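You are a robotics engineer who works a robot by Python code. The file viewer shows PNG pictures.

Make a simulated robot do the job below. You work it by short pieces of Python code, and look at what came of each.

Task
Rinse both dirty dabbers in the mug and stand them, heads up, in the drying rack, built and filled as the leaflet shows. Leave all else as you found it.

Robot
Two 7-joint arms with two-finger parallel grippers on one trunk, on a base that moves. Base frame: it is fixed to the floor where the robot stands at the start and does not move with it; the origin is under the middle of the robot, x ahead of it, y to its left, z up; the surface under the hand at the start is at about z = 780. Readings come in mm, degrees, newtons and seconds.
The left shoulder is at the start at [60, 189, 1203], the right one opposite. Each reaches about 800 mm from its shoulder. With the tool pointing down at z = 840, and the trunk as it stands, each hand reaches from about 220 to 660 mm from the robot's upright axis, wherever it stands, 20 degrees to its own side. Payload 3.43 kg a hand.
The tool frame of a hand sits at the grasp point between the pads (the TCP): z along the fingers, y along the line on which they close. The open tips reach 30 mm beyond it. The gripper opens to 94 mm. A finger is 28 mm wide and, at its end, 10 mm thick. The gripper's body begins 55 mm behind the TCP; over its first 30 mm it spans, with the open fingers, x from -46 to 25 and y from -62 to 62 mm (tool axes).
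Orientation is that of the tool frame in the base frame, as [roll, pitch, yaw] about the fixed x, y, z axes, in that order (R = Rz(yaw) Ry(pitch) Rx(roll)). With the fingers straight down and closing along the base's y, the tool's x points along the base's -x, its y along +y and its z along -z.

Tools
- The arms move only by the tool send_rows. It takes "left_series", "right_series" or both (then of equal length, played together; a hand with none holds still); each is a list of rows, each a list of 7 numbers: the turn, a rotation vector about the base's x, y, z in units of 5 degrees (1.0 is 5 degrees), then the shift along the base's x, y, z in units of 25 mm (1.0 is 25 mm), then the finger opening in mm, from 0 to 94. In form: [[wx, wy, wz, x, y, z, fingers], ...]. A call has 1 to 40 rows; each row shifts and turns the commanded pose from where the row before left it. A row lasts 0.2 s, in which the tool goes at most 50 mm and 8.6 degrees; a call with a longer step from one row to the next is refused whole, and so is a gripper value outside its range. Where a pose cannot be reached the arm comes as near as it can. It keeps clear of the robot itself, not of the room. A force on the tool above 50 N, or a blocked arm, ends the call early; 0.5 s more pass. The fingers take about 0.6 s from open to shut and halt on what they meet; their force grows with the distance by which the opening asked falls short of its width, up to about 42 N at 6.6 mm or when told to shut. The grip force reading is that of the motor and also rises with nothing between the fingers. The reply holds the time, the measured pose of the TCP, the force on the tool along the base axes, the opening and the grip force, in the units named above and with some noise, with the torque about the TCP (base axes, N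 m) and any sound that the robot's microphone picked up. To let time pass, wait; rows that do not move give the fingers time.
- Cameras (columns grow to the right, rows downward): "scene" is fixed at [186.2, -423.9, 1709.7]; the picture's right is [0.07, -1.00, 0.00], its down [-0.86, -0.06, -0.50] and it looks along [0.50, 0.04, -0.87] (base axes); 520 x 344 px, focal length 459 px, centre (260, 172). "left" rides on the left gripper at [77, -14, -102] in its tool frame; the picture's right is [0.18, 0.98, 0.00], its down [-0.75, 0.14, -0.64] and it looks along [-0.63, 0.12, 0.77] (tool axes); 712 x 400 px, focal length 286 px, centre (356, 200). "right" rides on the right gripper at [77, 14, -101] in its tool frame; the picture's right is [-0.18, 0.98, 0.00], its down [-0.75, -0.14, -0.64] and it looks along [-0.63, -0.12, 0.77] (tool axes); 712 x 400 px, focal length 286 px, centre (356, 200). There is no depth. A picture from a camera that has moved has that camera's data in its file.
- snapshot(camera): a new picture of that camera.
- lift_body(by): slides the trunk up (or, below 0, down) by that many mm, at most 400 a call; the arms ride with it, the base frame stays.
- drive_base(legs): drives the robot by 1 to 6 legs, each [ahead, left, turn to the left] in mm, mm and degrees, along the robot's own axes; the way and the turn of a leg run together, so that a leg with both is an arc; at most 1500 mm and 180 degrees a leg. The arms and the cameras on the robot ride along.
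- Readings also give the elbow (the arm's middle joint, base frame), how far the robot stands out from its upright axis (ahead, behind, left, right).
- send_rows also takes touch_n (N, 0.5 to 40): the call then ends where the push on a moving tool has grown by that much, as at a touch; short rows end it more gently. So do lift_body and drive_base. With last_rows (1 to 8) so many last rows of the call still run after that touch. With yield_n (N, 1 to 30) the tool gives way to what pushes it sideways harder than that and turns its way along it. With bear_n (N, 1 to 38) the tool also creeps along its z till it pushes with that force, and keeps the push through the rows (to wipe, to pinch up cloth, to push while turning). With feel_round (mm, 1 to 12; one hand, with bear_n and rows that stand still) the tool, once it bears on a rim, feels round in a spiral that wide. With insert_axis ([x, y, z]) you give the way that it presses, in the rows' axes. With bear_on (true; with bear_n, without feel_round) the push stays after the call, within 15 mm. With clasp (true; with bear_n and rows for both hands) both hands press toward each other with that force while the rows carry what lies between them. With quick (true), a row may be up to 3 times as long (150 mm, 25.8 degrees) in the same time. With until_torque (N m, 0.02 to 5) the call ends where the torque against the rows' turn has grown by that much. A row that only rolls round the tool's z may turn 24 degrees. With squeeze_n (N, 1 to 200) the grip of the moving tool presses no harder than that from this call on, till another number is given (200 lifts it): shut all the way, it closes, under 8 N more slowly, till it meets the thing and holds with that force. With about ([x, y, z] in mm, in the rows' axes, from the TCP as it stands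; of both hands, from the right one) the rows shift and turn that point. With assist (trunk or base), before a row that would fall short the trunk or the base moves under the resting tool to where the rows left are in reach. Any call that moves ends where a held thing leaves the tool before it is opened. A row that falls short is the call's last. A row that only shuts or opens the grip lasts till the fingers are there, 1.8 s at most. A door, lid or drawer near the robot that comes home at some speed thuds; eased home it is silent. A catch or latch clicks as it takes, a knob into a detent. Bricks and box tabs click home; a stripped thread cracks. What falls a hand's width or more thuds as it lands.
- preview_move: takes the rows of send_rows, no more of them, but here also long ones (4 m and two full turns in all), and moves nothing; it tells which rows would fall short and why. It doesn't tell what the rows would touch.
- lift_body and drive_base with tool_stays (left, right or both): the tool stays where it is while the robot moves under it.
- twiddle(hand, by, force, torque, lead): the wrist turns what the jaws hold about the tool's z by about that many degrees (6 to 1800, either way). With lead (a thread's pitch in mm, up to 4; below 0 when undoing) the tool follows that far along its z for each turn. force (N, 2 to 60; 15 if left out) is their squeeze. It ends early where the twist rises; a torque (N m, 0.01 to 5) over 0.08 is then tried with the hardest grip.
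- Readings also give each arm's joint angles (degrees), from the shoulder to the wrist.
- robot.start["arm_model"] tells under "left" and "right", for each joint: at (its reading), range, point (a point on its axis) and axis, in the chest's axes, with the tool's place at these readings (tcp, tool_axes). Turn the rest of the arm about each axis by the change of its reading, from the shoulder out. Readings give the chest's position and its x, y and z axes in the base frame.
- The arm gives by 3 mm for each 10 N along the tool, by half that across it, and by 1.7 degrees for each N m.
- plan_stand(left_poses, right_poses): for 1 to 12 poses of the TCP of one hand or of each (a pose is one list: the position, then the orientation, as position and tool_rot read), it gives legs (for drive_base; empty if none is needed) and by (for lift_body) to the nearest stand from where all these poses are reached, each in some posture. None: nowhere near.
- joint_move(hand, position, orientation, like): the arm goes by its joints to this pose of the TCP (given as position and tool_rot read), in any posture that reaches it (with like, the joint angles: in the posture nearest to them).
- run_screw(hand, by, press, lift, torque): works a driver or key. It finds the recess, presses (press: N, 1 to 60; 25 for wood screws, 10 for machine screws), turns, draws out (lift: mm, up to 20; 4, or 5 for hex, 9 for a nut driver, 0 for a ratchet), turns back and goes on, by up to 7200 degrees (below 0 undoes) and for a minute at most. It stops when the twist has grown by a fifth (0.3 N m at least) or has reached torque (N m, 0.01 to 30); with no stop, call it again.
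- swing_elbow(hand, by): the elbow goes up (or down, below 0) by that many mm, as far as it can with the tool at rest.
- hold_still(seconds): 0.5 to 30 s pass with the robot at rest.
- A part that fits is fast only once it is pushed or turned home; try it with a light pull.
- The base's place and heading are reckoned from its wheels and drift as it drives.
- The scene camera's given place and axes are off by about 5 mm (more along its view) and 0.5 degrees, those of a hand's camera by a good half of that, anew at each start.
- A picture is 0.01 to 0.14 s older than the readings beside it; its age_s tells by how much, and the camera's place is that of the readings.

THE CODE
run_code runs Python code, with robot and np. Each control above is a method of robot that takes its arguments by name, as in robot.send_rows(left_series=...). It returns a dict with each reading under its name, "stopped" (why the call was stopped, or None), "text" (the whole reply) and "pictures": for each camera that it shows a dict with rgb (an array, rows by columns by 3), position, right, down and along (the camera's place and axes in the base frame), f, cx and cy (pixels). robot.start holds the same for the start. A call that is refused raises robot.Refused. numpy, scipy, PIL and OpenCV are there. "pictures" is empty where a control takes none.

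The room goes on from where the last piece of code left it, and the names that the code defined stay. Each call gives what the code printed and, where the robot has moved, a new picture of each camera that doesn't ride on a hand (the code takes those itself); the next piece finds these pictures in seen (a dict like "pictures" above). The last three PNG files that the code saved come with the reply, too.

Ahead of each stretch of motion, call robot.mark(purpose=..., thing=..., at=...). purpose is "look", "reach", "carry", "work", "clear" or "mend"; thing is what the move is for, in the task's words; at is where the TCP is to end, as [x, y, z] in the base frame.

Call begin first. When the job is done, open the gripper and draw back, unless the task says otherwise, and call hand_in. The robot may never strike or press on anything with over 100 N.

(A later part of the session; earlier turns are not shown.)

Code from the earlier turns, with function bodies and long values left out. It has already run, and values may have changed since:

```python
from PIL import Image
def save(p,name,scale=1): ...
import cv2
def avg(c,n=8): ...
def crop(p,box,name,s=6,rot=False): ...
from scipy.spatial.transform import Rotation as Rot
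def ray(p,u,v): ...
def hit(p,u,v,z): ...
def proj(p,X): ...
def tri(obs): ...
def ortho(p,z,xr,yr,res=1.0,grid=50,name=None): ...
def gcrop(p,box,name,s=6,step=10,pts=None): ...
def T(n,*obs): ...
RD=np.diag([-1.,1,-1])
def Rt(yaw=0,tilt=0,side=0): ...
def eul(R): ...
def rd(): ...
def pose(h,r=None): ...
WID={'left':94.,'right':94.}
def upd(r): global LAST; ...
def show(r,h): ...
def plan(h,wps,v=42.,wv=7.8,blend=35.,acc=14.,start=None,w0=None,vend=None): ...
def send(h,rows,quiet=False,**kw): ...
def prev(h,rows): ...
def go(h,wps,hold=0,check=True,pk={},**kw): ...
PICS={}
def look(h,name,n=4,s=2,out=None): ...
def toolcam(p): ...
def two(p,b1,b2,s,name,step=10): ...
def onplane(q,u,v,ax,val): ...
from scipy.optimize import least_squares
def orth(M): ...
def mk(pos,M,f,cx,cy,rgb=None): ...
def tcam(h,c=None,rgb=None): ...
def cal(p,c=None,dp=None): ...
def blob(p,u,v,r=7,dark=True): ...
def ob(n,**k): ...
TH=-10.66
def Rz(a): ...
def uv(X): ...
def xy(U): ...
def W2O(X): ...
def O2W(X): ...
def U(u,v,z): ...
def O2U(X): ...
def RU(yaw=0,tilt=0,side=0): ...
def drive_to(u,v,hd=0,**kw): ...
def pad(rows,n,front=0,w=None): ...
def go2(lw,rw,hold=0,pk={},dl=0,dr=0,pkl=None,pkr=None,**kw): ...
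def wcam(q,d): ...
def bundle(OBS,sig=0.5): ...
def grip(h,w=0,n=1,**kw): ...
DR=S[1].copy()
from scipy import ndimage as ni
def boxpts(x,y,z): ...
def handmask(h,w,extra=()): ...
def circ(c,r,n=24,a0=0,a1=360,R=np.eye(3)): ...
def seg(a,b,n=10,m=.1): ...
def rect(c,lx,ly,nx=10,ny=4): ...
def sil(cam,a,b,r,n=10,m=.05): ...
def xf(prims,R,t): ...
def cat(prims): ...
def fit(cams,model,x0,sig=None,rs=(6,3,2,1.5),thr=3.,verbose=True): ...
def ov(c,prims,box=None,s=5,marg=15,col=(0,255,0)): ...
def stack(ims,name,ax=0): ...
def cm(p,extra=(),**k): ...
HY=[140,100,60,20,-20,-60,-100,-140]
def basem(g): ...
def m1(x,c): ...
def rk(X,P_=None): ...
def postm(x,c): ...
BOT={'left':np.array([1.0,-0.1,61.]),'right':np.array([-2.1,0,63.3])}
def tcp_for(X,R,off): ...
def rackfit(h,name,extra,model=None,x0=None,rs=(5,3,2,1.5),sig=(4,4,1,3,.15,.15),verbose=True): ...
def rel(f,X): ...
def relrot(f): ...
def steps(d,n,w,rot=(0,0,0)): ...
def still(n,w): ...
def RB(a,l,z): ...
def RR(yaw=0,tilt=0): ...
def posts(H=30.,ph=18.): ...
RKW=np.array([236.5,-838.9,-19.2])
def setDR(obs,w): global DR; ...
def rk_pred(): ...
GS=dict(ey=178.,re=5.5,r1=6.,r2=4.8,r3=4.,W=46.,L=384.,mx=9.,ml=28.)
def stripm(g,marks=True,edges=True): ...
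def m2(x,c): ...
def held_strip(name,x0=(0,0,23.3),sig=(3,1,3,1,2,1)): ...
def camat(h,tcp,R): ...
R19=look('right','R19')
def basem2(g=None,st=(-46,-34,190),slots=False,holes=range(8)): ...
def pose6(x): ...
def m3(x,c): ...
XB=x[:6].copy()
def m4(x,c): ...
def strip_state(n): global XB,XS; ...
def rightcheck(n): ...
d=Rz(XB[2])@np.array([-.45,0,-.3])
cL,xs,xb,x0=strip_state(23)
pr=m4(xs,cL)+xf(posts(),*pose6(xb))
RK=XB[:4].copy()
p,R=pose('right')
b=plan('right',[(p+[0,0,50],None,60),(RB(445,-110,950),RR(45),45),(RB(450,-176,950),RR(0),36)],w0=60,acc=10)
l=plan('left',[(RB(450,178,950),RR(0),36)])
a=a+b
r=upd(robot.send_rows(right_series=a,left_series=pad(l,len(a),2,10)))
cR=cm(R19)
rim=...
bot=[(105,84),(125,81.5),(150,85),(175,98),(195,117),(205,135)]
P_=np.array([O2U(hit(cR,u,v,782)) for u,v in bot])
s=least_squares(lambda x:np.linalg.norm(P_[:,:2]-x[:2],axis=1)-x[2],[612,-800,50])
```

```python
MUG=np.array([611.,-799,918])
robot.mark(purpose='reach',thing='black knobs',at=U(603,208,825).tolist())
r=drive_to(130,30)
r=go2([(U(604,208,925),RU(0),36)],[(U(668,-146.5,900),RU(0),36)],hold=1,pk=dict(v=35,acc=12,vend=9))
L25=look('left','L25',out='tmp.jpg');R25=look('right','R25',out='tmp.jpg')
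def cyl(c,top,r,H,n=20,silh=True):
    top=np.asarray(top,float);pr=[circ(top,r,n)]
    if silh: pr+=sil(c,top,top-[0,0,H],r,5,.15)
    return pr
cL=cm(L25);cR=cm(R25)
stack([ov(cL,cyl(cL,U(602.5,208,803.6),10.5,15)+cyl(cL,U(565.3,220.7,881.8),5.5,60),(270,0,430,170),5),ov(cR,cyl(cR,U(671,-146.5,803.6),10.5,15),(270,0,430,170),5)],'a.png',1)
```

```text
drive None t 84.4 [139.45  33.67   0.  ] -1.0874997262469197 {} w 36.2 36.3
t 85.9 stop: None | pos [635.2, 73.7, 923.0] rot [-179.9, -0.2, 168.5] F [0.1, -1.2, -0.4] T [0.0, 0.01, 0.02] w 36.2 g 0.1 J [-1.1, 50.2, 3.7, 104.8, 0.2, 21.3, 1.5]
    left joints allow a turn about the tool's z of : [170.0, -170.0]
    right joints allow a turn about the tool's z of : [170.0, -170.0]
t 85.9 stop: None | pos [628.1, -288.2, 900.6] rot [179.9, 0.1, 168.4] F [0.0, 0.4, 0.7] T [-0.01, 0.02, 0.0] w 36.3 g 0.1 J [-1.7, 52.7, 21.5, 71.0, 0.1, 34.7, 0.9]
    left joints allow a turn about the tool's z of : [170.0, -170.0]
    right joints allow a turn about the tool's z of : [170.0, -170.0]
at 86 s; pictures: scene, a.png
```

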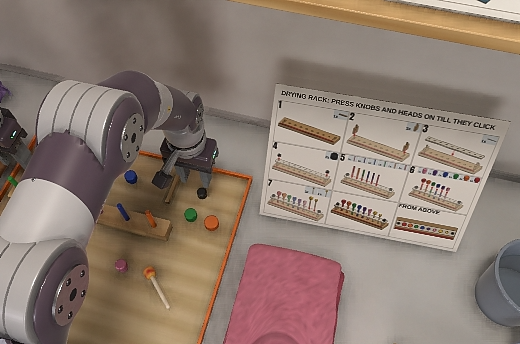

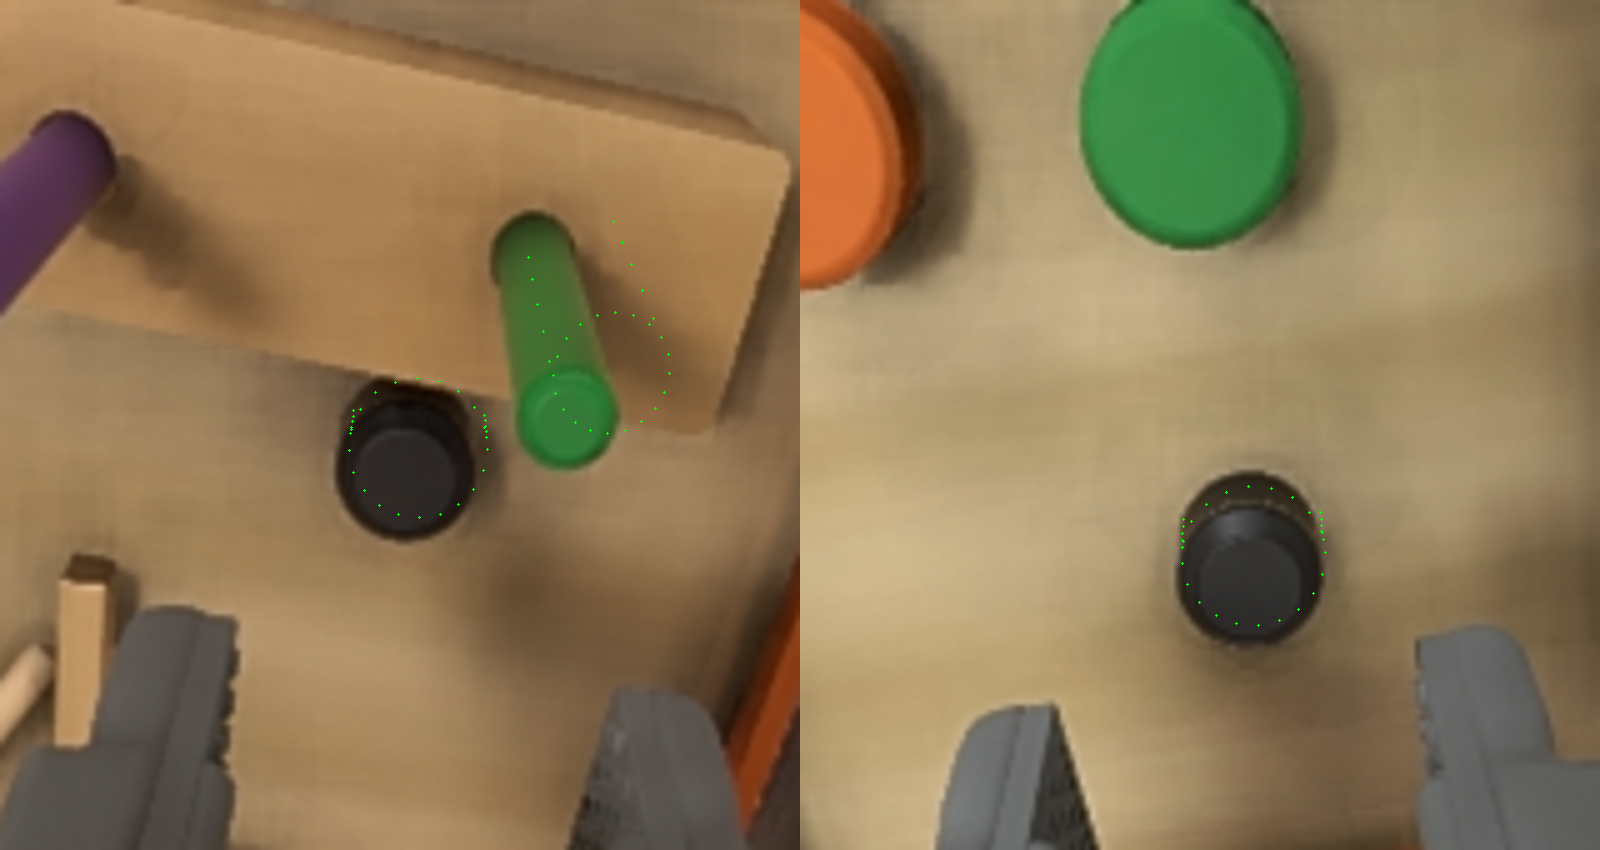

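```python
ZF=788.
def knobm(c,b,r=10.5,H=17.,rt=7.5,ch=3.):
    b=np.asarray(b,float);d=c['position']-b;a=np.degrees(np.arctan2(d[1],d[0]))
    return [circ(b+[0,0,H],rt,20),circ(b+[0,0,H-ch],r,16,a+80,a+280),circ(b,r,8,a-60,a+60)]
KN={};ims=[]
for h,c,uv_ in(('left',cL,(351,95.5)),('right',cR,(360,116.3))):
    P_=hit(c,*uv_,805)
    m=lambda x,c:knobm(c,[x[0],x[1],ZF],*x[2:])
    x=fit([c],m,[P_[0],P_[1],10.5,17,7.5,3],sig=[2,2,1,3,1,1],rs=(2,2,1.5,1.5),thr=2);KN[h]=x;ims.append(ov(c,m(x,c),s=8))
stack(ims,'a.png',1)
SV=dict(green=220.7,purple=160.5,red=100.3,pink=40.5,blue=-19.3,orange=-79.1);SU=565.4
def holderm(c,gone=()):
    pr=rect([0,0,0],32,360,4,60)[1:3]+rect([0,0,0],32,360,4,60)[:1]
    for k,v in SV.items():
        if k not in gone: pr+=cyl(c,[0,v-70.7,63.5],5.0,55,12)
    return pr
HW=np.r_[xy([SU,70.7,0])[:2],TH]
g=hit(cL,383.3,84.3,881.8);h0=g-Rz(TH+DR[2])@[0,150,0]
F=rackfit('left','L25',[],holderm,[h0[0],h0[1],TH+DR[2],818.3],rs=(4,3,2,1.5),sig=(3,3,1,2,.1,.1))
setDR(F['x'],HW);print(DR,[O2U([*KN[h][:2],0]) for h in KN])
```

```text
fit [637.34  71.83  10.87  16.76   7.72   2.75] n 37 med 0.09 inl 0.92
fit [ 634.32 -289.     10.89   17.26    7.58    3.28] n 40 med 0.07 inl 0.92
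fit [576.18 -57.57 -11.42 816.84   0.    -1.88] n 108 med 0.16 inl 0.82
[  7.98 -14.9   -0.76] [array([599.72, 209.64,   0.  ]), array([ 668.22, -144.64,    0.  ])]
at 86 s; pictures: a.png
```

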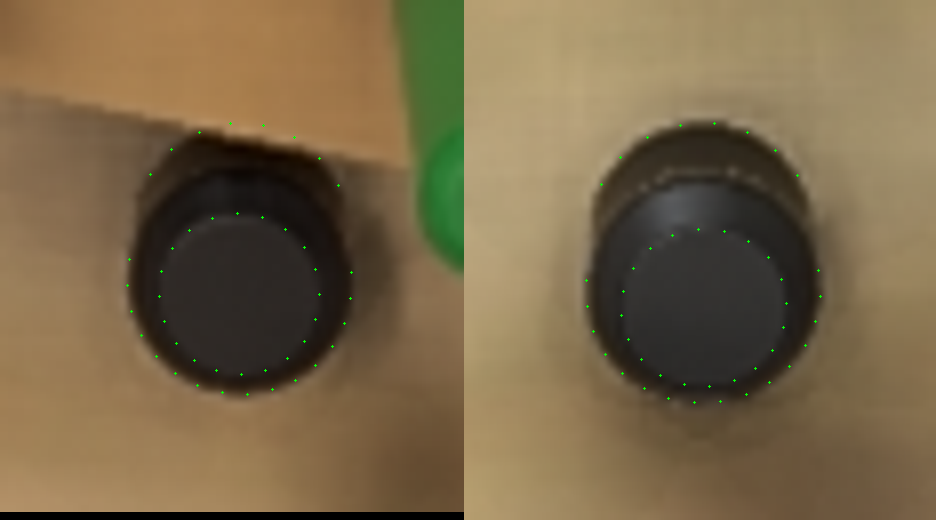

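```python
import inspect
def fit(cams,model,x0,sig=None,rs=(6,3,2,1.5),thr=3.,verbose=True):
    global FITQ
    x0=np.array(x0,float);x=x0.copy();sig=np.array(sig if sig is not None else [50]*len(x0),float)
    ims=[ni.gaussian_filter(c['rgb'].astype(float),(.5,.5,0)) for c in cams]
    for r in rs:
        data=[]
        for c,im in zip(cams,ims):
            P_,T_=cat(model(x,c));a=proj(c,P_);b=proj(c,P_+.1*T_);t=b-a;t/=np.linalg.norm(t,axis=1)[:,None]+1e-12;n=np.c_[-t[:,1],t[:,0]]
            H,W=im.shape[:2];ok=(a[:,0]>3)&(a[:,0]<W-3)&(a[:,1]>3)&(a[:,1]<H-3)&((P_-c['position'])@c['along']>0)
            if c.get('mask') is not None: ok&=~c['mask'][np.clip(a[:,1].astype(int),0,H-1),np.clip(a[:,0].astype(int),0,W-1)]
            s=np.arange(-r-1,r+1.01,.25);pr=0
            for o in(-.7,0,.7):
                Q=a[:,None]+s[None,:,None]*n[:,None]+o*t[:,None]-.5
                pr=pr+np.stack([ni.map_coordinates(im[...,k],[Q[...,1],Q[...,0]],order=1,mode='nearest') for k in range(3)],-1)/3
            g=np.linalg.norm(pr[:,4:]-pr[:,:-4],axis=2);ss=s[2:-2]
            k=np.argmax(g*np.exp(-.5*(ss/(r*1.2))**2),1);i=np.arange(len(k))
            gm=g[i,k];ok&=(gm>thr)&(k>0)&(k<len(ss)-1)
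            wt=np.clip(g-.6*gm[:,None],0,None)*(np.abs(ss[None]-ss[k][:,None])<=1.5);e=(wt*ss).sum(1)/(wt.sum(1)+1e-9)
            data.append((ok,a+e[:,None]*n,n,np.clip(gm/20,.3,1)))
        cs=.3*max(1,r/2)
        raw=lambda x: np.concatenate([(((proj(c,cat(model(x,c))[0])-q)*n).sum(1)*w)[ok] for c,(ok,q,n,w) in zip(cams,data)])
        def res(x):
            o=raw(x);return np.r_[np.sign(o)*cs*np.sqrt(np.log1p((o/cs)**2))/.45,(x-x0)/sig]
        x=least_squares(res,x).x
    f=raw(x);FITQ=(len(f),np.median(np.abs(f)),np.mean(np.abs(f)<.6))
    if verbose: print('fit',x,'n',len(f),'med',round(FITQ[1],2),'inl',round(FITQ[2],2))
    return x
F=rackfit('left','L25',[],holderm,F['x'][:4],rs=(3,2,1.5),sig=(3,3,1,2,.1,.1));setDR(F['x'],HW)
print(DR,[O2U([*KN[h][:2],0]) for h in KN],O2U(hit(cL,350,76.2,818)))
fw=Rz(TH+DR[2])@[1,0,0]
tl=np.r_[KN['left'][:2],821.5]+1.5*fw;tr=np.r_[KN['right'][:2],821.5]
robot.mark(purpose='reach',thing='black knobs',at=tl.tolist())
r=go2([(tl+[0,0,75],RU(0),34),(tl,None,34)],[(tr+[0,0,50],RU(0),34),(tr,None,34)],hold=1,pk=dict(v=24,acc=9,vend=5,blend=10))
L26=look('left','L26',out='tmp.jpg');R26=look('right','R26',out='tmp.jpg');ims=[]
for h,p in(('left',L26),('right',R26)):
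    c=cm(p);m=lambda x,c:knobm(c,x,10.9,17,7.6,3)
    x=fit([c],m,[*KN[h][:2],ZF],sig=[2,2,2],rs=(4,2,1.5),thr=2);print(c['R'].T@(x-c['tcp']));ims.append(ov(c,m(x,c),(290,90,420,220),4))
stack(ims,'a.png',1)
```

```text
fit [575.82 -57.59 -11.32 818.34  -0.04  -0.08] n 95 med 0.23 inl 0.8
[  7.54 -15.95  -0.66] [array([600.32, 209.68,   0.  ]), array([ 668.18, -144.73,    0.  ])] [582.13 206.07 818.  ]
t 87.8 stop: None | pos [637.3, 72.6, 822.3] rot [179.9, 0.2, 168.9] F [-0.4, -0.5, 0.5] T [-0.04, 0.04, -0.04] w 34.4 g 0.0 J [-1.3, 65.3, 7.2, 93.9, -0.3, 13.3, 2.7]
    left joints allow a turn about the tool's z of : [170.0, -170.0]
    right joints allow a turn about the tool's z of : [170.0, -170.0]
t 87.8 stop: None | pos [636.2, -287.2, 820.9] rot [179.9, -0.1, 168.9] F [0.2, -0.8, -0.2] T [0.0, 0.0, -0.03] w 34.1 g 0.0 J [-1.8, 66.8, 20.4, 60.6, 0.1, 32.1, 0.7]
    left joints allow a turn about the tool's z of : [170.0, -170.0]
    right joints allow a turn about the tool's z of : [170.0, -170.0]
fit [637.36  72.2  786.51] n 36 med 0.12 inl 0.75
[ 0.78  0.27 36.19]
fit [ 633.92 -289.04  787.4 ] n 42 med 0.16 inl 0.74
[ 1.82 -1.98 34.18]
at 88 s; pictures: scene, a.png
```

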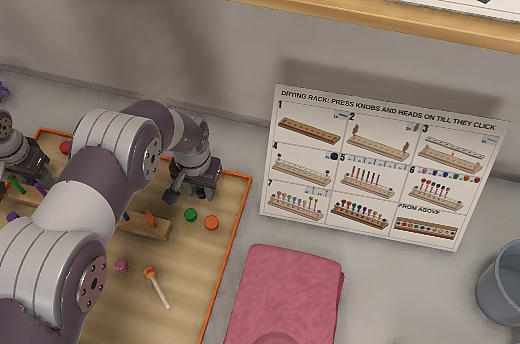

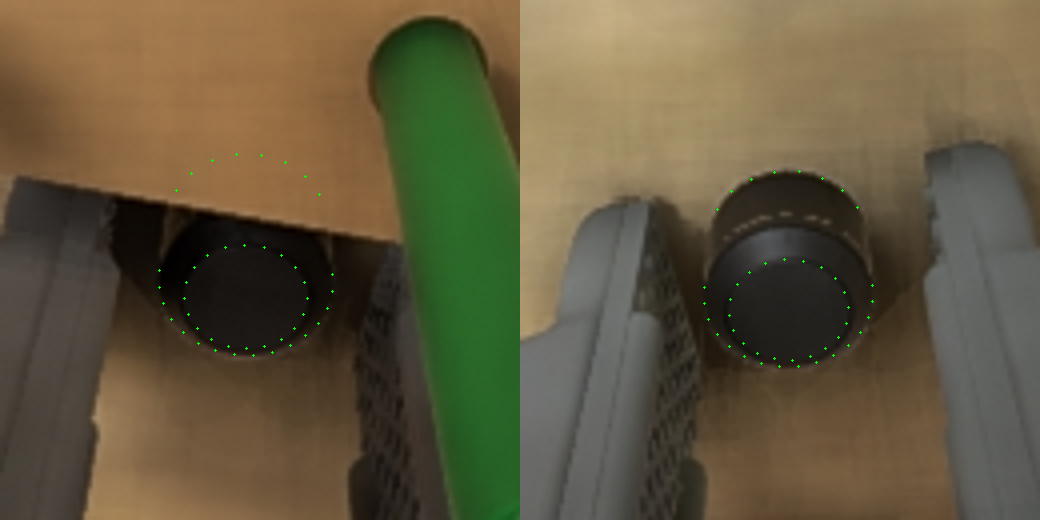

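```python
dl=pose('left')[1]@np.array([0,0,2.]);dr=pose('right')[1]@np.array([1.5,-1.8,1.])
r=upd(robot.send_rows(left_series=steps(dl,1,30)+still(1,0),right_series=steps(dr,1,30)+still(1,0)));WID['left']=WID['right']=0;show(r,'left');show(r,'right')
robot.mark(purpose='carry',thing='black knobs',at=rk([0,178,75],rk_pred()).tolist())
pl,_=pose('left');pr_,_=pose('right')
r=go2([(pl+[0,0,115],None,0),(RB(455,180,955),RR(-9),0)],[(pr_+[0,0,100],None,0),(RB(440,-172,955),RR(-9),0)],pk=dict(acc=10,blend=12))
L27=look('left','L27',out='tmp.jpg');R27=look('right','R27',out='tmp.jpg')
def tknob(c,x):
    R=Rot.from_euler('y',x[3],degrees=True).as_matrix()@RD;b=np.array(x[:3]);d=R.T@(c['position']-b);a=np.degrees(np.arctan2(d[1],d[0]))
    return xf([circ([0,0,17],7.6,20),circ([0,0,14],10.9,7,a+135,a+225),circ([0,0,14],10.9,7,a-45,a+45),circ([0,0,0],10.9,10,a-55,a+55)],R,b)
ims=[]
for h,p in(('left',L27),('right',R27)):
    t=tcam(h,rgb=p['rgb']);x=fit([t],lambda x,c:tknob(c,x),[0.5,0,33.5,0],sig=[2,.5,1.5,1],rs=(3,2,1.5),thr=1.5);BOT[h]=x[:3];ims.append(ov(t,tknob(t,x),(310,110,400,200),6))
stack(ims,'a.png',1)
```

```text
t 88.5 stop: None | pos [638.9, 72.0, 821.5] rot [179.9, 0.2, 168.9] F [-0.1, -1.0, 3.2] T [0.02, 0.03, 0.0] w 20.9 g 41.8 J [-1.3, 65.6, 7.1, 93.5, -0.2, 13.5, 2.6]
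    left joints allow a turn about the tool's z of : [170.0, -170.0]
    right joints allow a turn about the tool's z of : [170.0, -170.0]
t 88.5 stop: None | pos [634.3, -289.6, 819.3] rot [179.8, -0.2, 168.7] F [0.4, 0.5, 0.2] T [0.02, 0.03, 0.0] w 20.7 g 41.7 J [-1.6, 66.7, 20.6, 60.8, 0.1, 31.8, 0.5]
    left joints allow a turn about the tool's z of : [170.0, -170.0]
    right joints allow a turn about the tool's z of : [170.0, -170.0]
t 90.7 stop: None | pos [626.9, 72.5, 954.2] rot [-179.6, -0.3, 158.4] F [-0.3, 0.0, -0.6] T [0.01, 0.01, 0.02] w 20.9 g 41.8 J [-1.5, 44.4, 5.1, 106.4, 0.8, 24.3, -8.4]
    left joints allow a turn about the tool's z of : [160.0, -180.0]
    right joints allow a turn about the tool's z of : [160.0, -180.0]
t 90.7 stop: None | pos [536.6, -267.9, 956.2] rot [-179.7, 0.2, 158.7] F [-0.8, 0.4, 0.3] T [0.0, 0.01, 0.0] w 20.7 g 41.9 J [-2.3, 29.0, 30.5, 95.3, -0.7, 24.9, 11.9]
    left joints allow a turn about the tool's z of : [160.0, -180.0]
    right joints allow a turn about the tool's z of : [160.0, -180.0]
fit [ 1.59  0.16 33.98 -0.64] n 43 med 0.16 inl 0.77
fit [ 1.43  0.02 31.66 -0.36] n 43 med 0.17 inl 0.74
at 91 s; pictures: scene, a.png
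```

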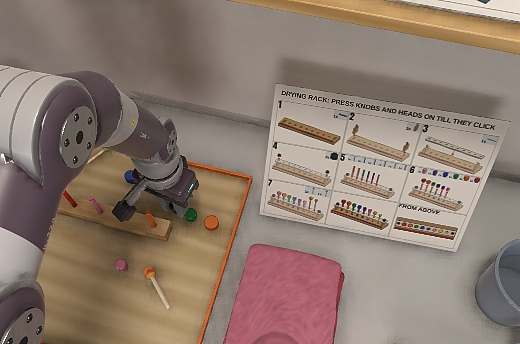

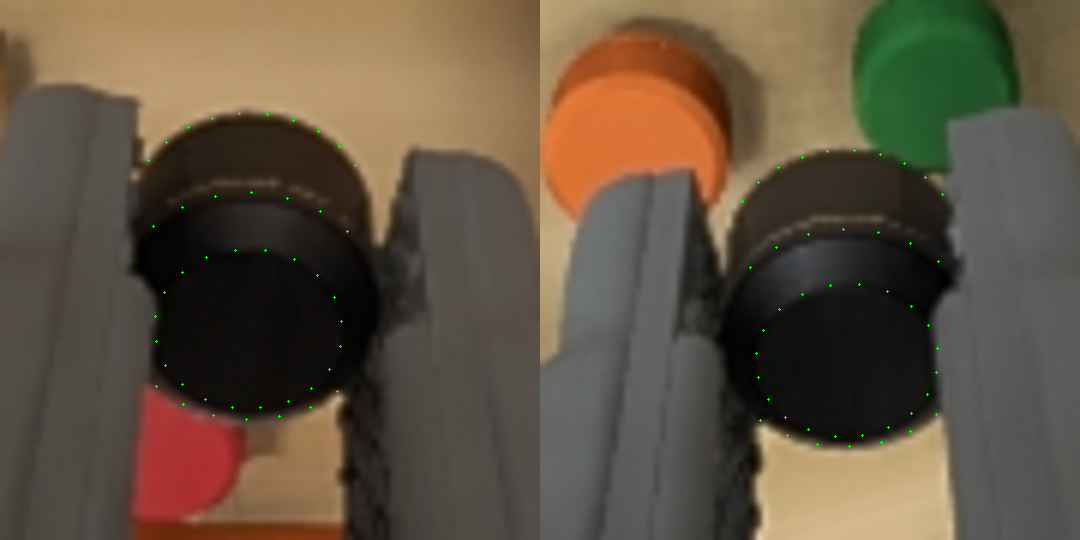

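```python
def colmask(rgb,name):
    hsv=cv2.cvtColor(rgb,cv2.COLOR_RGB2HSV).astype(int);H,S_,V=hsv[...,0],hsv[...,1],hsv[...,2]
    return {'green':(H>45)&(H<80)&(S_>90)&(V>25),'blue':(H>105)&(H<122)&(S_>100)&(V>25),'purple':(H>128)&(H<156)&(S_>80)&(V>25),
            'pink':(H>160)&(H<178)&(S_>55)&(S_<150)&(V>70),'red':((H>173)|(H<4))&(S_>155)&(V>40),'orange':(H>6)&(H<14)&(S_>165)&(V>70)}[name]
COL=['red','orange','green','blue','purple','pink']
def coarse(c,pts,rng=22):
    """pts: list of (colour, Nx3 points); find xy shift that best puts them on their colours"""
    M={n:ni.gaussian_filter(colmask(c['rgb'],n).astype(float),1.5) for n in {p[0] for p in pts}};best=(-1,None)
    for dx in np.arange(-rng,rng+.1,1.):
        for dy in np.arange(-rng,rng+.1,1.):
            s=0
            for n,P_ in pts:
                q=proj(c,P_+[dx,dy,0]).astype(int);k=(q[:,0]>=0)&(q[:,0]<712)&(q[:,1]>=0)&(q[:,1]<400);s+=M[n][q[k,1],q[k,0]].sum()
            s-=1e-3*(dx*dx+dy*dy)
            if s>best[0]: best=(s,np.array([dx,dy]))
    return best
def markpts(): return [(n,np.array([[a,y+b,38.] for a in(-10.5,-15,-20.5) for b in(-12.5,-6,0,6,12.5)])) for n,y in zip(COL,HY)]
def topm(c=None,ends=True,skip=()):
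    g=GS;pr=[circ([0,y,0],g['r1'] if i<6 else (g['r2'] if i==6 else g['r3']),20) for i,y in enumerate(HY) if i not in skip]
    pr+=rect([0,0,0],g['W'],g['L'],8,60)[:3]
    for y in HY[:6]: pr+=[seg([-9,y-14,0],[-9,y+14,0],5)]+[seg([-9,y+s*14,0],[-22,y+s*14,0],3,.2) for s in(-1,1)]
    return xf(pr,np.eye(3),[0,0,38.])
def findrack(h,name,extra,skip=(),rng=22):
    global RK
    p=look(h,name,out='tmp.jpg');c=cal(p);x0=rk_pred()
    s,d=coarse(c,[(n,P_@Rz(x0[2]).T+[x0[0],x0[1],x0[3]]) for n,P_ in markpts()],rng);print('coarse',round(s),d)
    x0[:2]+=d
    return rackfit(h,name,extra,lambda c:topm(skip=skip),x0,rs=(4,3,2,1.5),sig=(3,3,1,2,.2,.3))
def merge(FL,FR):
    a=FL['R']@[0,120,38]+FL['t'];b=FR['R']@[0,-60,38]+FR['t'];yaw=(FL['x'][2]+FR['x'][2])/2
    c=(a+b)/2-Rz(yaw)@[0,30,38];return np.array([c[0],c[1],yaw,c[2]])
KB=[boxpts((-13,15),(-12,12),(14,36))]
r=drive_to(-55,-785)
FL=findrack('left','L28',KB);FR=findrack('right','R28',KB);RK=merge(FL,FR);setDR(RK,RKW);print(RK,DR)
stack([ov(FL['c'],FL['pr'],(0,0,420,200),3),ov(FR['c'],FR['pr'],(292,0,712,200),3)],'a.png')
```

```text
drive None t 95.6 [ -61.57 -791.12    0.  ] -0.18163273075388808 {} w 20.4 20.7
coarse 77 [-14.   5.]
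fit [ 221.57 -853.22  -20.14  800.58   -0.04   -0.09] n 241 med 0.07 inl 0.97
coarse 1 [-3.  2.]
fit [ 234.47 -855.53  -20.39  801.75    0.01    0.01] n 62 med 0.07 inl 0.9
[ 227.81 -854.29  -20.26  801.11] [  6.9  -11.15  -1.06]
at 96 s; pictures: scene, a.png
```

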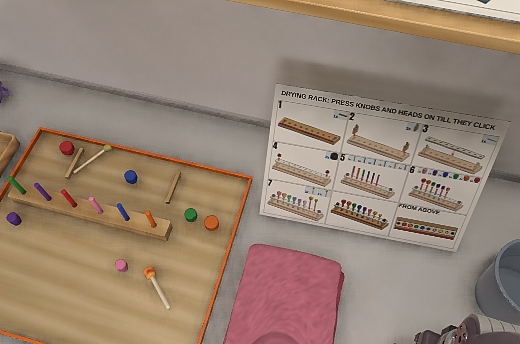

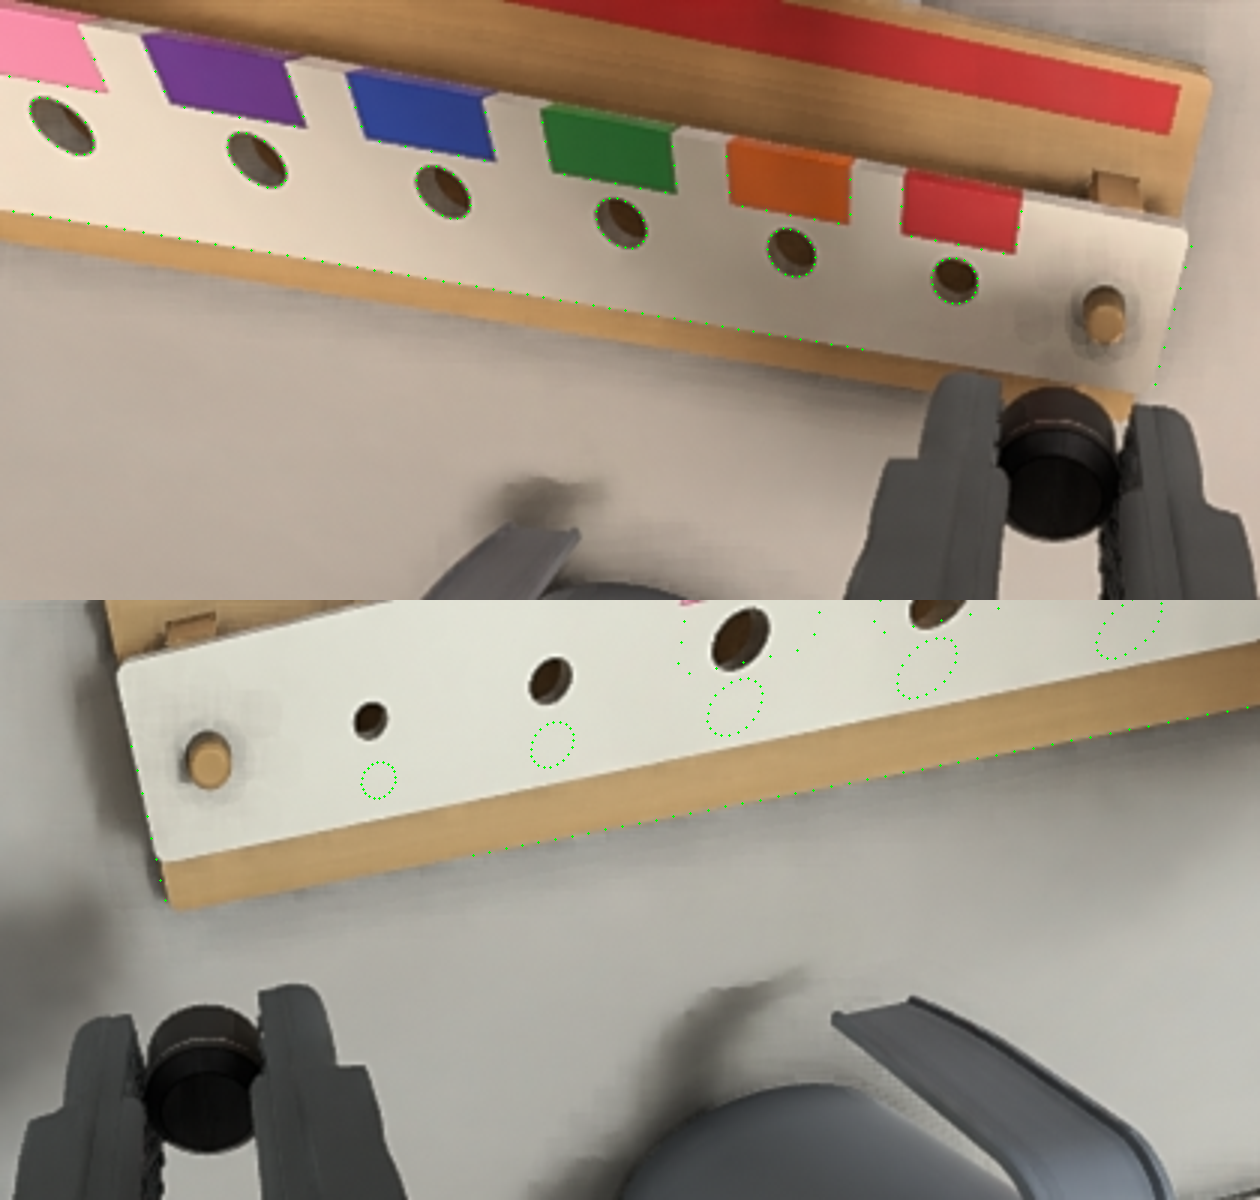

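```python
RK=FL['x'][:4].copy()
FR=rackfit('right','R28',KB,topm,RK,rs=(4,3,2,1.5),sig=(3,3,1,2,.2,.3));RK=merge(FL,FR);setDR(RK,RKW);print(RK,DR)
PEG={}
for h,F,s in(('left',FL,1),('right',FR,-1)):
    x=fit([F['c']],lambda x,c:xf([circ([x[0],s*178+x[1],48],x[2],20)],F['R'],F['t']),[0,0,4.5],sig=[1,1,.5],rs=(2,1.5),thr=2);PEG[h]=np.array([x[0],s*178+x[1],48])
def heldknob(h,name):
    t=tcam(h,rgb=PICS[name]['rgb']);x=fit([t],lambda x,c:tknob(c,x),[*BOT[h],0],sig=[2,.5,1.,1],rs=(3,2,1.5),thr=1.5);BOT[h]=x[:3];return ov(t,tknob(t,x),(310,100,400,200),5)
ims=[heldknob('left','L28'),heldknob('right','R28')]
Rk=Rt(RK[2])
tl=tcp_for(rk([0,178,53]),Rk,BOT['left']);tr=tcp_for(rk([0,-178,53]),Rk,BOT['right'])
r=go2([(tl+[0,0,25],Rk,0),(tl,Rk,0)],[(tr+[0,0,25],Rk,0),(tr,Rk,0)],hold=2,pk=dict(v=24,acc=9,vend=5))
FL=rackfit('left','L29',KB,topm,RK,sig=(3,3,1,2,.2,.3));FR=rackfit('right','R29',KB,topm,RK,sig=(3,3,1,2,.2,.3))
ims+=[heldknob('left','L29'),heldknob('right','R29')]
print(rel(FL,PEG['left'])-BOT['left'],relrot(FL));print(rel(FR,PEG['right'])-BOT['right'],relrot(FR))
stack(ims,'a.png',1)
```

```text
fit [ 221.99 -851.3   -20.07  800.01    0.21   -0.13] n 118 med 0.14 inl 0.94
[ 221.74 -852.3   -20.1   800.14] [-1.52 -9.78 -0.9 ]
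fit [-0.07  0.56  4.47] n 20 med 0.16 inl 0.9
fit [-0.05  0.18  4.68] n 20 med 0.2 inl 0.75
fit [ 1.72  0.1  33.49 -0.94] n 42 med 0.17 inl 0.81
fit [ 1.45  0.03 31.54 -0.73] n 42 med 0.14 inl 0.79
t 97.5 stop: None | pos [286.1, -686.2, 886.8] rot [179.8, 0.1, 159.8] F [0.2, 0.5, 0.6] T [0.0, -0.04, 0.01] w 20.4 g 42.6 J [0.0, 54.2, 7.7, 99.7, -0.6, 18.1, -7.9]
    left_mean force : [-0.08, 0.17, 0.08]
    right_mean force : [0.24, -0.39, -0.03]
    left joints allow a turn about the tool's z of : [160.0, -180.0]
    right joints allow a turn about the tool's z of : [160.0, -180.0]
t 97.5 stop: None | pos [161.5, -1020.7, 884.1] rot [180.0, -0.1, 159.8] F [-0.7, 0.3, -0.1] T [0.02, 0.0, -0.01] w 20.7 g 41.9 J [-4.0, 36.2, 36.4, 94.2, 0.6, 13.2, 12.0]
    left_mean force : [-0.08, 0.17, 0.08]
    right_mean force : [0.24, -0.39, -0.03]
    left joints allow a turn about the tool's z of : [160.0, -180.0]
    right joints allow a turn about the tool's z of : [160.0, -180.0]
fit [ 222.1  -852.44  -20.06  801.39    0.02   -0.08] n 155 med 0.1 inl 0.98
fit [ 220.3  -852.23  -20.03  801.1     0.03   -0.09] n 134 med 0.14 inl 0.98
fit [ 2.02  0.06 33.11 -0.88] n 43 med 0.21 inl 0.77
fit [ 1.84  0.04 31.13 -0.32] n 42 med 0.13 inl 0.76
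[ 1.27 -0.61  4.54] [-0.14  0.04  0.13]
[0.07 0.01 3.96] [-0.05 -0.16  0.14]
at 98 s; pictures: scene, a.png
```

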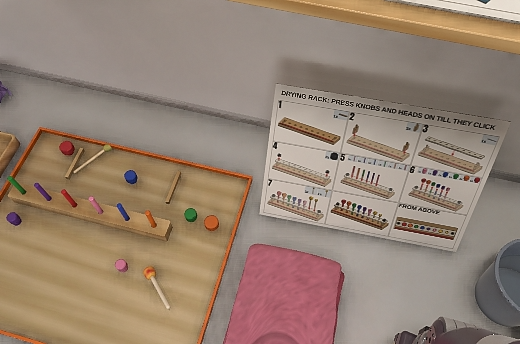

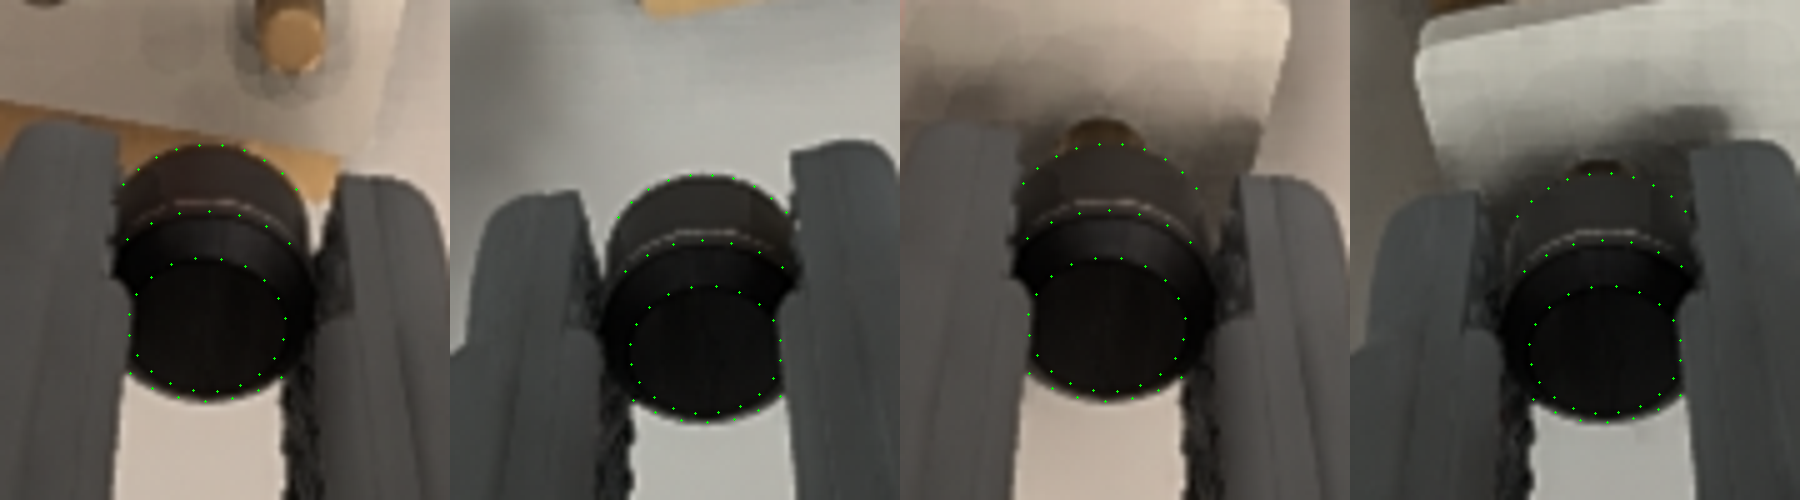

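```python
BOT['left']=np.array([1.5,.06,34.1]);BOT['right']=np.array([1.15,.04,32.4])
def state(h,name,extra,X,model=topm,verbose=False):
    F=rackfit(h,name,extra,model,RK,rs=(4,3,2,1.5),sig=(3,3,1,2,.2,.3),verbose=verbose);e=rel(F,X)-BOT[h];print(h,'target-part (tool):',e,'rot',relrot(F),'q',np.round(FITQ,2));return F,e
robot.mark(purpose='work',thing='left black knob',at=(pose('left')[0]-[0,0,14]).tolist())
e=rel(FL,PEG['left'])-BOT['left']
r=send('left',steps(FL['c']['R']@[e[0],e[1],1.],1,0)+still(1,0)+steps([0,0,-15],10,0),touch_n=5)
FL,e=state('left','L30',KB,PEG['left'])
```

```text
t 100.6 stop: stopped in row 12 (left hand): the force on the tool changed by as much as was asked; the commanded pose now lies on the row's line, as far along as the tool got | pos [283.7, -686.6, 875.1] rot [179.8, 0.0, 159.8] F [1.0, -0.1, 0.3] T [0.02, -0.04, -0.01] w 20.4 g 42.0 J [-0.1, 55.9, 8.4, 98.8, -0.7, 16.7, -7.7]
    left joints allow a turn about the tool's z of : [160.0, -180.0]
    heard : snap
    stopped in row 12 (left hand) : the force on the tool changed by as much as was asked; the commanded pose now lies on the row's line, as far along as the tool got
left target-part (tool): [ 0.5   0.26 -9.4 ] rot [-0.12  0.04  0.17] q [140.     0.15   0.94]
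at 101 s; pictures: scene
```

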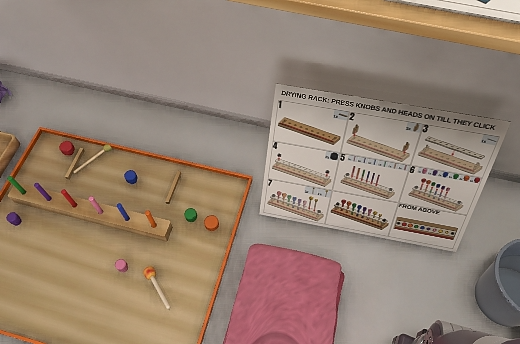

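```python
robot.mark(purpose='work',thing='right black knob',at=(pose('right')[0]-[0,0,13]).tolist())
e=rel(FR,PEG['right'])-BOT['right']
r=send('right',steps(FR['c']['R']@[e[0],e[1],.7],1,0)+still(1,0)+steps([0,0,-15],10,0),touch_n=6)
FR,e=state('right','R30',KB,PEG['right'])
```

```text
t 103.5 stop: stopped in row 12 (right hand): the force on the tool changed by as much as was asked; the commanded pose now lies on the row's line, as far along as the tool got | pos [160.7, -1020.5, 872.3] rot [180.0, -0.1, 159.8] F [-0.6, -0.9, -0.6] T [0.01, -0.01, 0.03] w 20.7 g 42.2 J [-4.0, 37.9, 36.9, 93.1, 0.6, 12.0, 11.9]
    right joints allow a turn about the tool's z of : [160.0, -180.0]
    heard : snap
    stopped in row 12 (right hand) : the force on the tool changed by as much as was asked; the commanded pose now lies on the row's line, as far along as the tool got
right target-part (tool): [-0.11  0.12 -9.37] rot [0.05 0.09 0.12] q [124.     0.15   0.98]
at 104 s; pictures: scene
```

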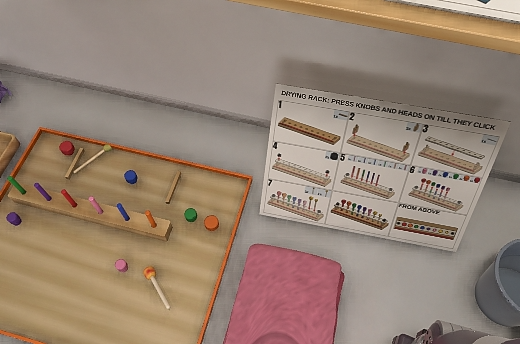

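```python
robot.mark(purpose='work',thing='black knobs',at=pose('right')[0].tolist())
def both(a,b=None,**kw):
    b=a if b is None else b
    r=upd(robot.send_rows(left_series=a,right_series=b,**kw));WID['left']=a[-1][6];WID['right']=b[-1][6];brief(r,'left');brief(r,'right');return r
def brief(r,h): print(h,'t',r['time_s'],'stop',(r['stopped'] or '')[:60],r[h+'_position'],'F',r.get(h+'_mean force',r[h+'_wrist_force']),'w',r[h+'_width'],'g',r[h+'_gripper_force'],'heard:',r.get('heard'))
show=brief
r=both(steps([0,0,-4.5],2,0)+still(2,0))
_=state('left','L31',KB,PEG['left']);_=state('right','R31',KB,PEG['right'])
r=both(steps([0,0,6.5],2,0)+still(2,0))
FL,e=state('left','L32',KB,PEG['left']);FR,e=state('right','R32',KB,PEG['right']);print(FL['x'],FR['x'])
```

```text
left t 104.6 stop  [283.9, -686.6, 874.9] F [0.55, 0.0, 9.0] w 20.4 g 42.1 heard: None
right t 104.6 stop  [160.6, -1020.5, 872.0] F [-1.08, 1.01, 10.97] w 20.7 g 42.4 heard: None
left target-part (tool): [ 0.5   0.09 -9.21] rot [-0.19  0.16  0.14] q [143.     0.14   0.92]
right target-part (tool): [-0.15  0.12 -9.33] rot [-0.01  0.13  0.11] q [124.     0.15   0.99]
left t 105.6 stop  [283.0, -685.2, 877.7] F [-0.11, -0.42, -0.71] w 20.4 g 41.5 heard: None
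right t 105.6 stop  [161.0, -1021.0, 874.6] F [-0.53, 0.25, -1.14] w 20.7 g 42.2 heard: None
left target-part (tool): [ 0.23  0.44 -9.18] rot [-0.05  0.27  0.12] q [142.     0.14   0.99]
right target-part (tool): [-0.2   0.45 -9.39] rot [0.04 0.11 0.16] q [123.     0.13   0.99]
[ 221.29 -852.19  -20.04  803.79    0.1     0.26] [ 221.12 -852.11  -19.99  803.24    0.07    0.19]
at 106 s; pictures: scene
```

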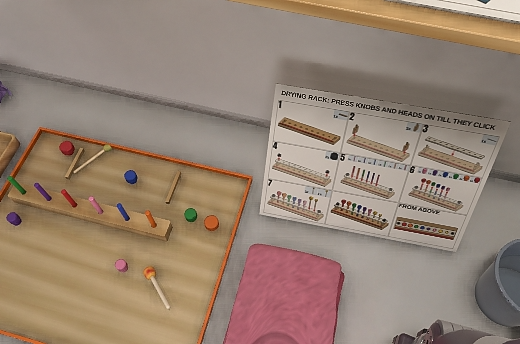

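```python
r=both(steps([0,0,-4.],2,0)+still(1,0))
FL,e=state('left','L33',KB,PEG['left']);FR,e=state('right','R33',KB,PEG['right']);print(FL['x'],FR['x'])
RK=merge(FL,FR);setDR(RK,RKW)
robot.mark(purpose='clear',thing='black knobs',at=RB(435,90,950).tolist())
def go2x(prel,lw,prer,rw,hold=0,pk={},dl=0,dr=0,**kw):
    def one(h,pre,w,d):
        p,R=pose(h);w0=pre[-1][6] if pre else WID[h]
        if pre: p=p+25*np.sum(np.array(pre)[:,3:6],0)
        return pre+still(d,w0)+(plan(h,w,start=(p,R),w0=w0,**pk) if w else still(1,w0))
    a=one('left',prel,lw,dl);b=one('right',prer,rw,dr);n=max(len(a),len(b))+hold;a=pad(a,n);b=pad(b,n)
    t=robot.preview_move(left_series=a,right_series=b)['text']
    if 'every row is in reach' not in t: raise RuntimeError(t)
    return both(a,b,**kw)
pl,_=pose('left');pr_,_=pose('right')
r=go2x(still(2,34),[(pl+[0,0,45],None,34),(RB(435,110,950),RR(0),24)],still(2,34),[(pr_+[0,0,45],None,34),(RB(435,-90,950),RR(0),24)],pk=dict(acc=11))
L34=look('left','L34',out='tmp.jpg');R34=look('right','R34',out='tmp.jpg')
Image.fromarray(np.vstack([L34['rgb'][:200],R34['rgb'][:200]])).resize((1424,800)).save('a.png')
robot.mark(purpose='reach',thing='green and pink sticks',at=U(SU,SV['green'],892).tolist())
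r=drive_to(130,115)
```

```text
left t 106.3 stop  [284.1, -686.5, 875.1] F [0.6, 1.0, 3.4] w 20.4 g 42.2 heard: None
right t 106.3 stop  [160.5, -1019.7, 872.6] F [-1.2, 0.1, 3.8] w 20.7 g 41.9 heard: None
left target-part (tool): [ 0.38  0.72 -9.34] rot [-0.12  0.24  0.14] q [144.     0.15   0.95]
right target-part (tool): [-0.11 -0.07 -9.43] rot [0.   0.03 0.1 ] q [123.     0.13   0.99]
[ 221.33 -852.77  -19.99  801.9     0.05    0.03] [ 220.47 -852.06  -20.13  801.93    0.03    0.08]
left t 109.6 stop  [239.9, -758.2, 948.3] F [-0.1, -0.1, 1.2] w 24.3 g 0.1 heard: None
right t 109.6 stop  [200.9, -954.1, 947.3] F [-0.3, 0.2, -0.2] w 23.6 g 0.1 heard: None
drive None t 114.6 [137.38 121.75   0.  ] -0.778023366909526 {} w 24.3 23.6
at 115 s; pictures: scene, a.png
```

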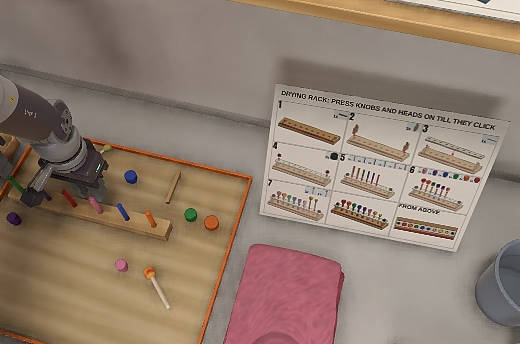

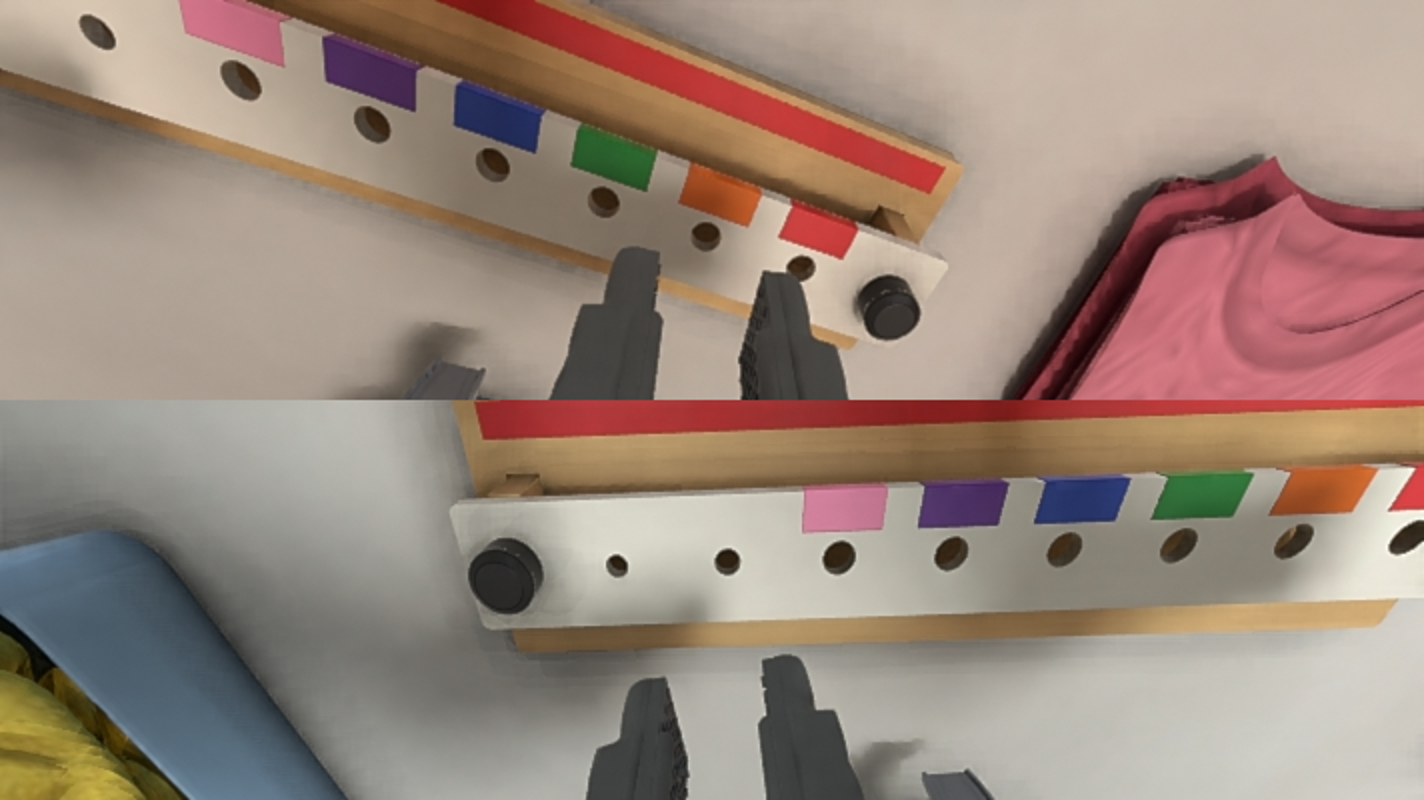

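```python
GONE=set()
def stickpts(): return [(k,np.array([U(SU+a,v+b,z) for z in(830,850,870,881) for a,b in((0,0),(3,0),(-3,0),(0,3),(0,-3))])) for k,v in SV.items() if k not in GONE]
def findholder(h,name,do_coarse=True):
    p=look(h,name,out='tmp.jpg');c=cal(p);h0=W2O([HW[0],HW[1],0]);x0=np.array([h0[0],h0[1],TH+DR[2],818.3])
    if do_coarse:
        s,d=coarse(c,stickpts());print('coarse',round(s),d);x0[:2]+=d
    F=rackfit(h,name,[],lambda c:holderm(c,GONE),x0,rs=(4,3,2,1.5),sig=(3,3,.7,1,.1,.1));return F
def stickfit(F,k):
    c=F['c'];b=F['R']@[0,SV[k]-70.7,0]+F['t']
    def m(x,c):
        top=b+[x[0],x[1],63.5];bot=b+[x[2],x[3],2];d=c['position']-top;a=np.degrees(np.arctan2(d[1],d[0]))
        return [circ(top-[0,0,1],5,10,a+100,a+260),circ(top,3.9,16)]+sil(c,top-[0,0,2],bot,5,12)
    x=fit([c],m,[0,0,0,0],sig=[1.5,1.5,.5,.5],rs=(3,2,1.5),thr=2);return b+[x[0],x[1],63.5],ov(c,m(x,c),s=5)
FL=findholder('left','L35');setDR(FL['x'],HW);FR=findholder('right','R35',False);print(DR)
tl,i1=stickfit(FL,'green');tr,i2=stickfit(FR,'pink');print(tl,tr)
stack([i1,i2],'a.png',1)
```

```text
coarse 61 [11.  0.]
fit [576.81 -54.66 -11.58 817.99  -0.04  -0.1 ] n 125 med 0.46 inl 0.55
fit [577.9  -53.62 -12.23 817.41  -0.03  -0.06] n 134 med 0.21 inl 0.74
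[  8.73 -10.41  -0.92]
fit [0.46 0.03 0.1  0.18] n 49 med 0.54 inl 0.53
fit [-1.33  0.35 -0.08  0.13] n 29 med 0.14 inl 0.97
[607.39  92.32 881.4 ] [570.18 -82.79 880.92]
at 115 s; pictures: a.png
```

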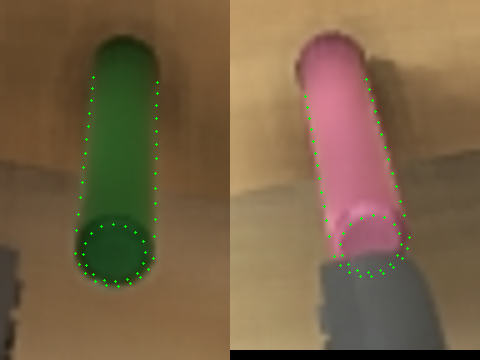

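```python
def pickstick(tl,tr):
    a=np.r_[tl[:2],892];b=np.r_[tr[:2],892]
    r=go2x([],[(a+[0,0,28],RU(0),22),(a,None,22)],[],[(b+[0,0,28],RU(0),22),(b,None,22)],hold=1,pk=dict(v=22,acc=9,vend=6,blend=12))
    assert r['stopped'] is None and abs(r['left_wrist_force'][2])<4 and abs(r['right_wrist_force'][2])<4
    r=both(still(1,0));return r
robot.mark(purpose='reach',thing='green and pink sticks',at=[tl[0],tl[1],892])
r=pickstick(tl,tr)
L36=look('left','L36',out='tmp.jpg');R36=look('right','R36',out='tmp.jpg')
robot.mark(purpose='carry',thing='green and pink sticks',at=RB(450,110,990).tolist())
r=both(steps([0,0,6],1,0)+steps([0,0,36],3,0)+still(1,0))
L37=look('left','L37',out='tmp.jpg');R37=look('right','R37',out='tmp.jpg')
def cr(p,box,s):
    im=Image.fromarray(p['rgb']).crop(box);return np.array(im.resize((im.width*s,im.height*s),Image.BICUBIC))
stack([cr(p,(320,70,390,200),5) for p in(L36,R36,L37,R37)],'a.png',1)
```

```text
left t 116.0 stop  [606.4, 95.0, 891.3] F [-0.4, -0.1, 0.0] w 22.4 g 0.1 heard: None
right t 116.0 stop  [570.3, -83.5, 892.0] F [0.1, 0.0, -0.6] w 22.5 g 0.0 heard: None
left t 116.5 stop  [606.4, 94.5, 891.4] F [0.41, -0.16, 0.09] w 8.5 g 41.8 heard: None
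right t 116.5 stop  [570.3, -83.7, 892.2] F [-0.22, 0.16, 0.13] w 8.5 g 42.6 heard: None
left t 117.9 stop  [605.8, 94.0, 934.3] F [0.0, 0.4, -1.1] w 8.5 g 42.6 heard: None
right t 117.9 stop  [569.3, -83.4, 932.8] F [0.1, -0.2, -1.4] w 8.5 g 42.0 heard: None
at 118 s; pictures: scene, a.png
```

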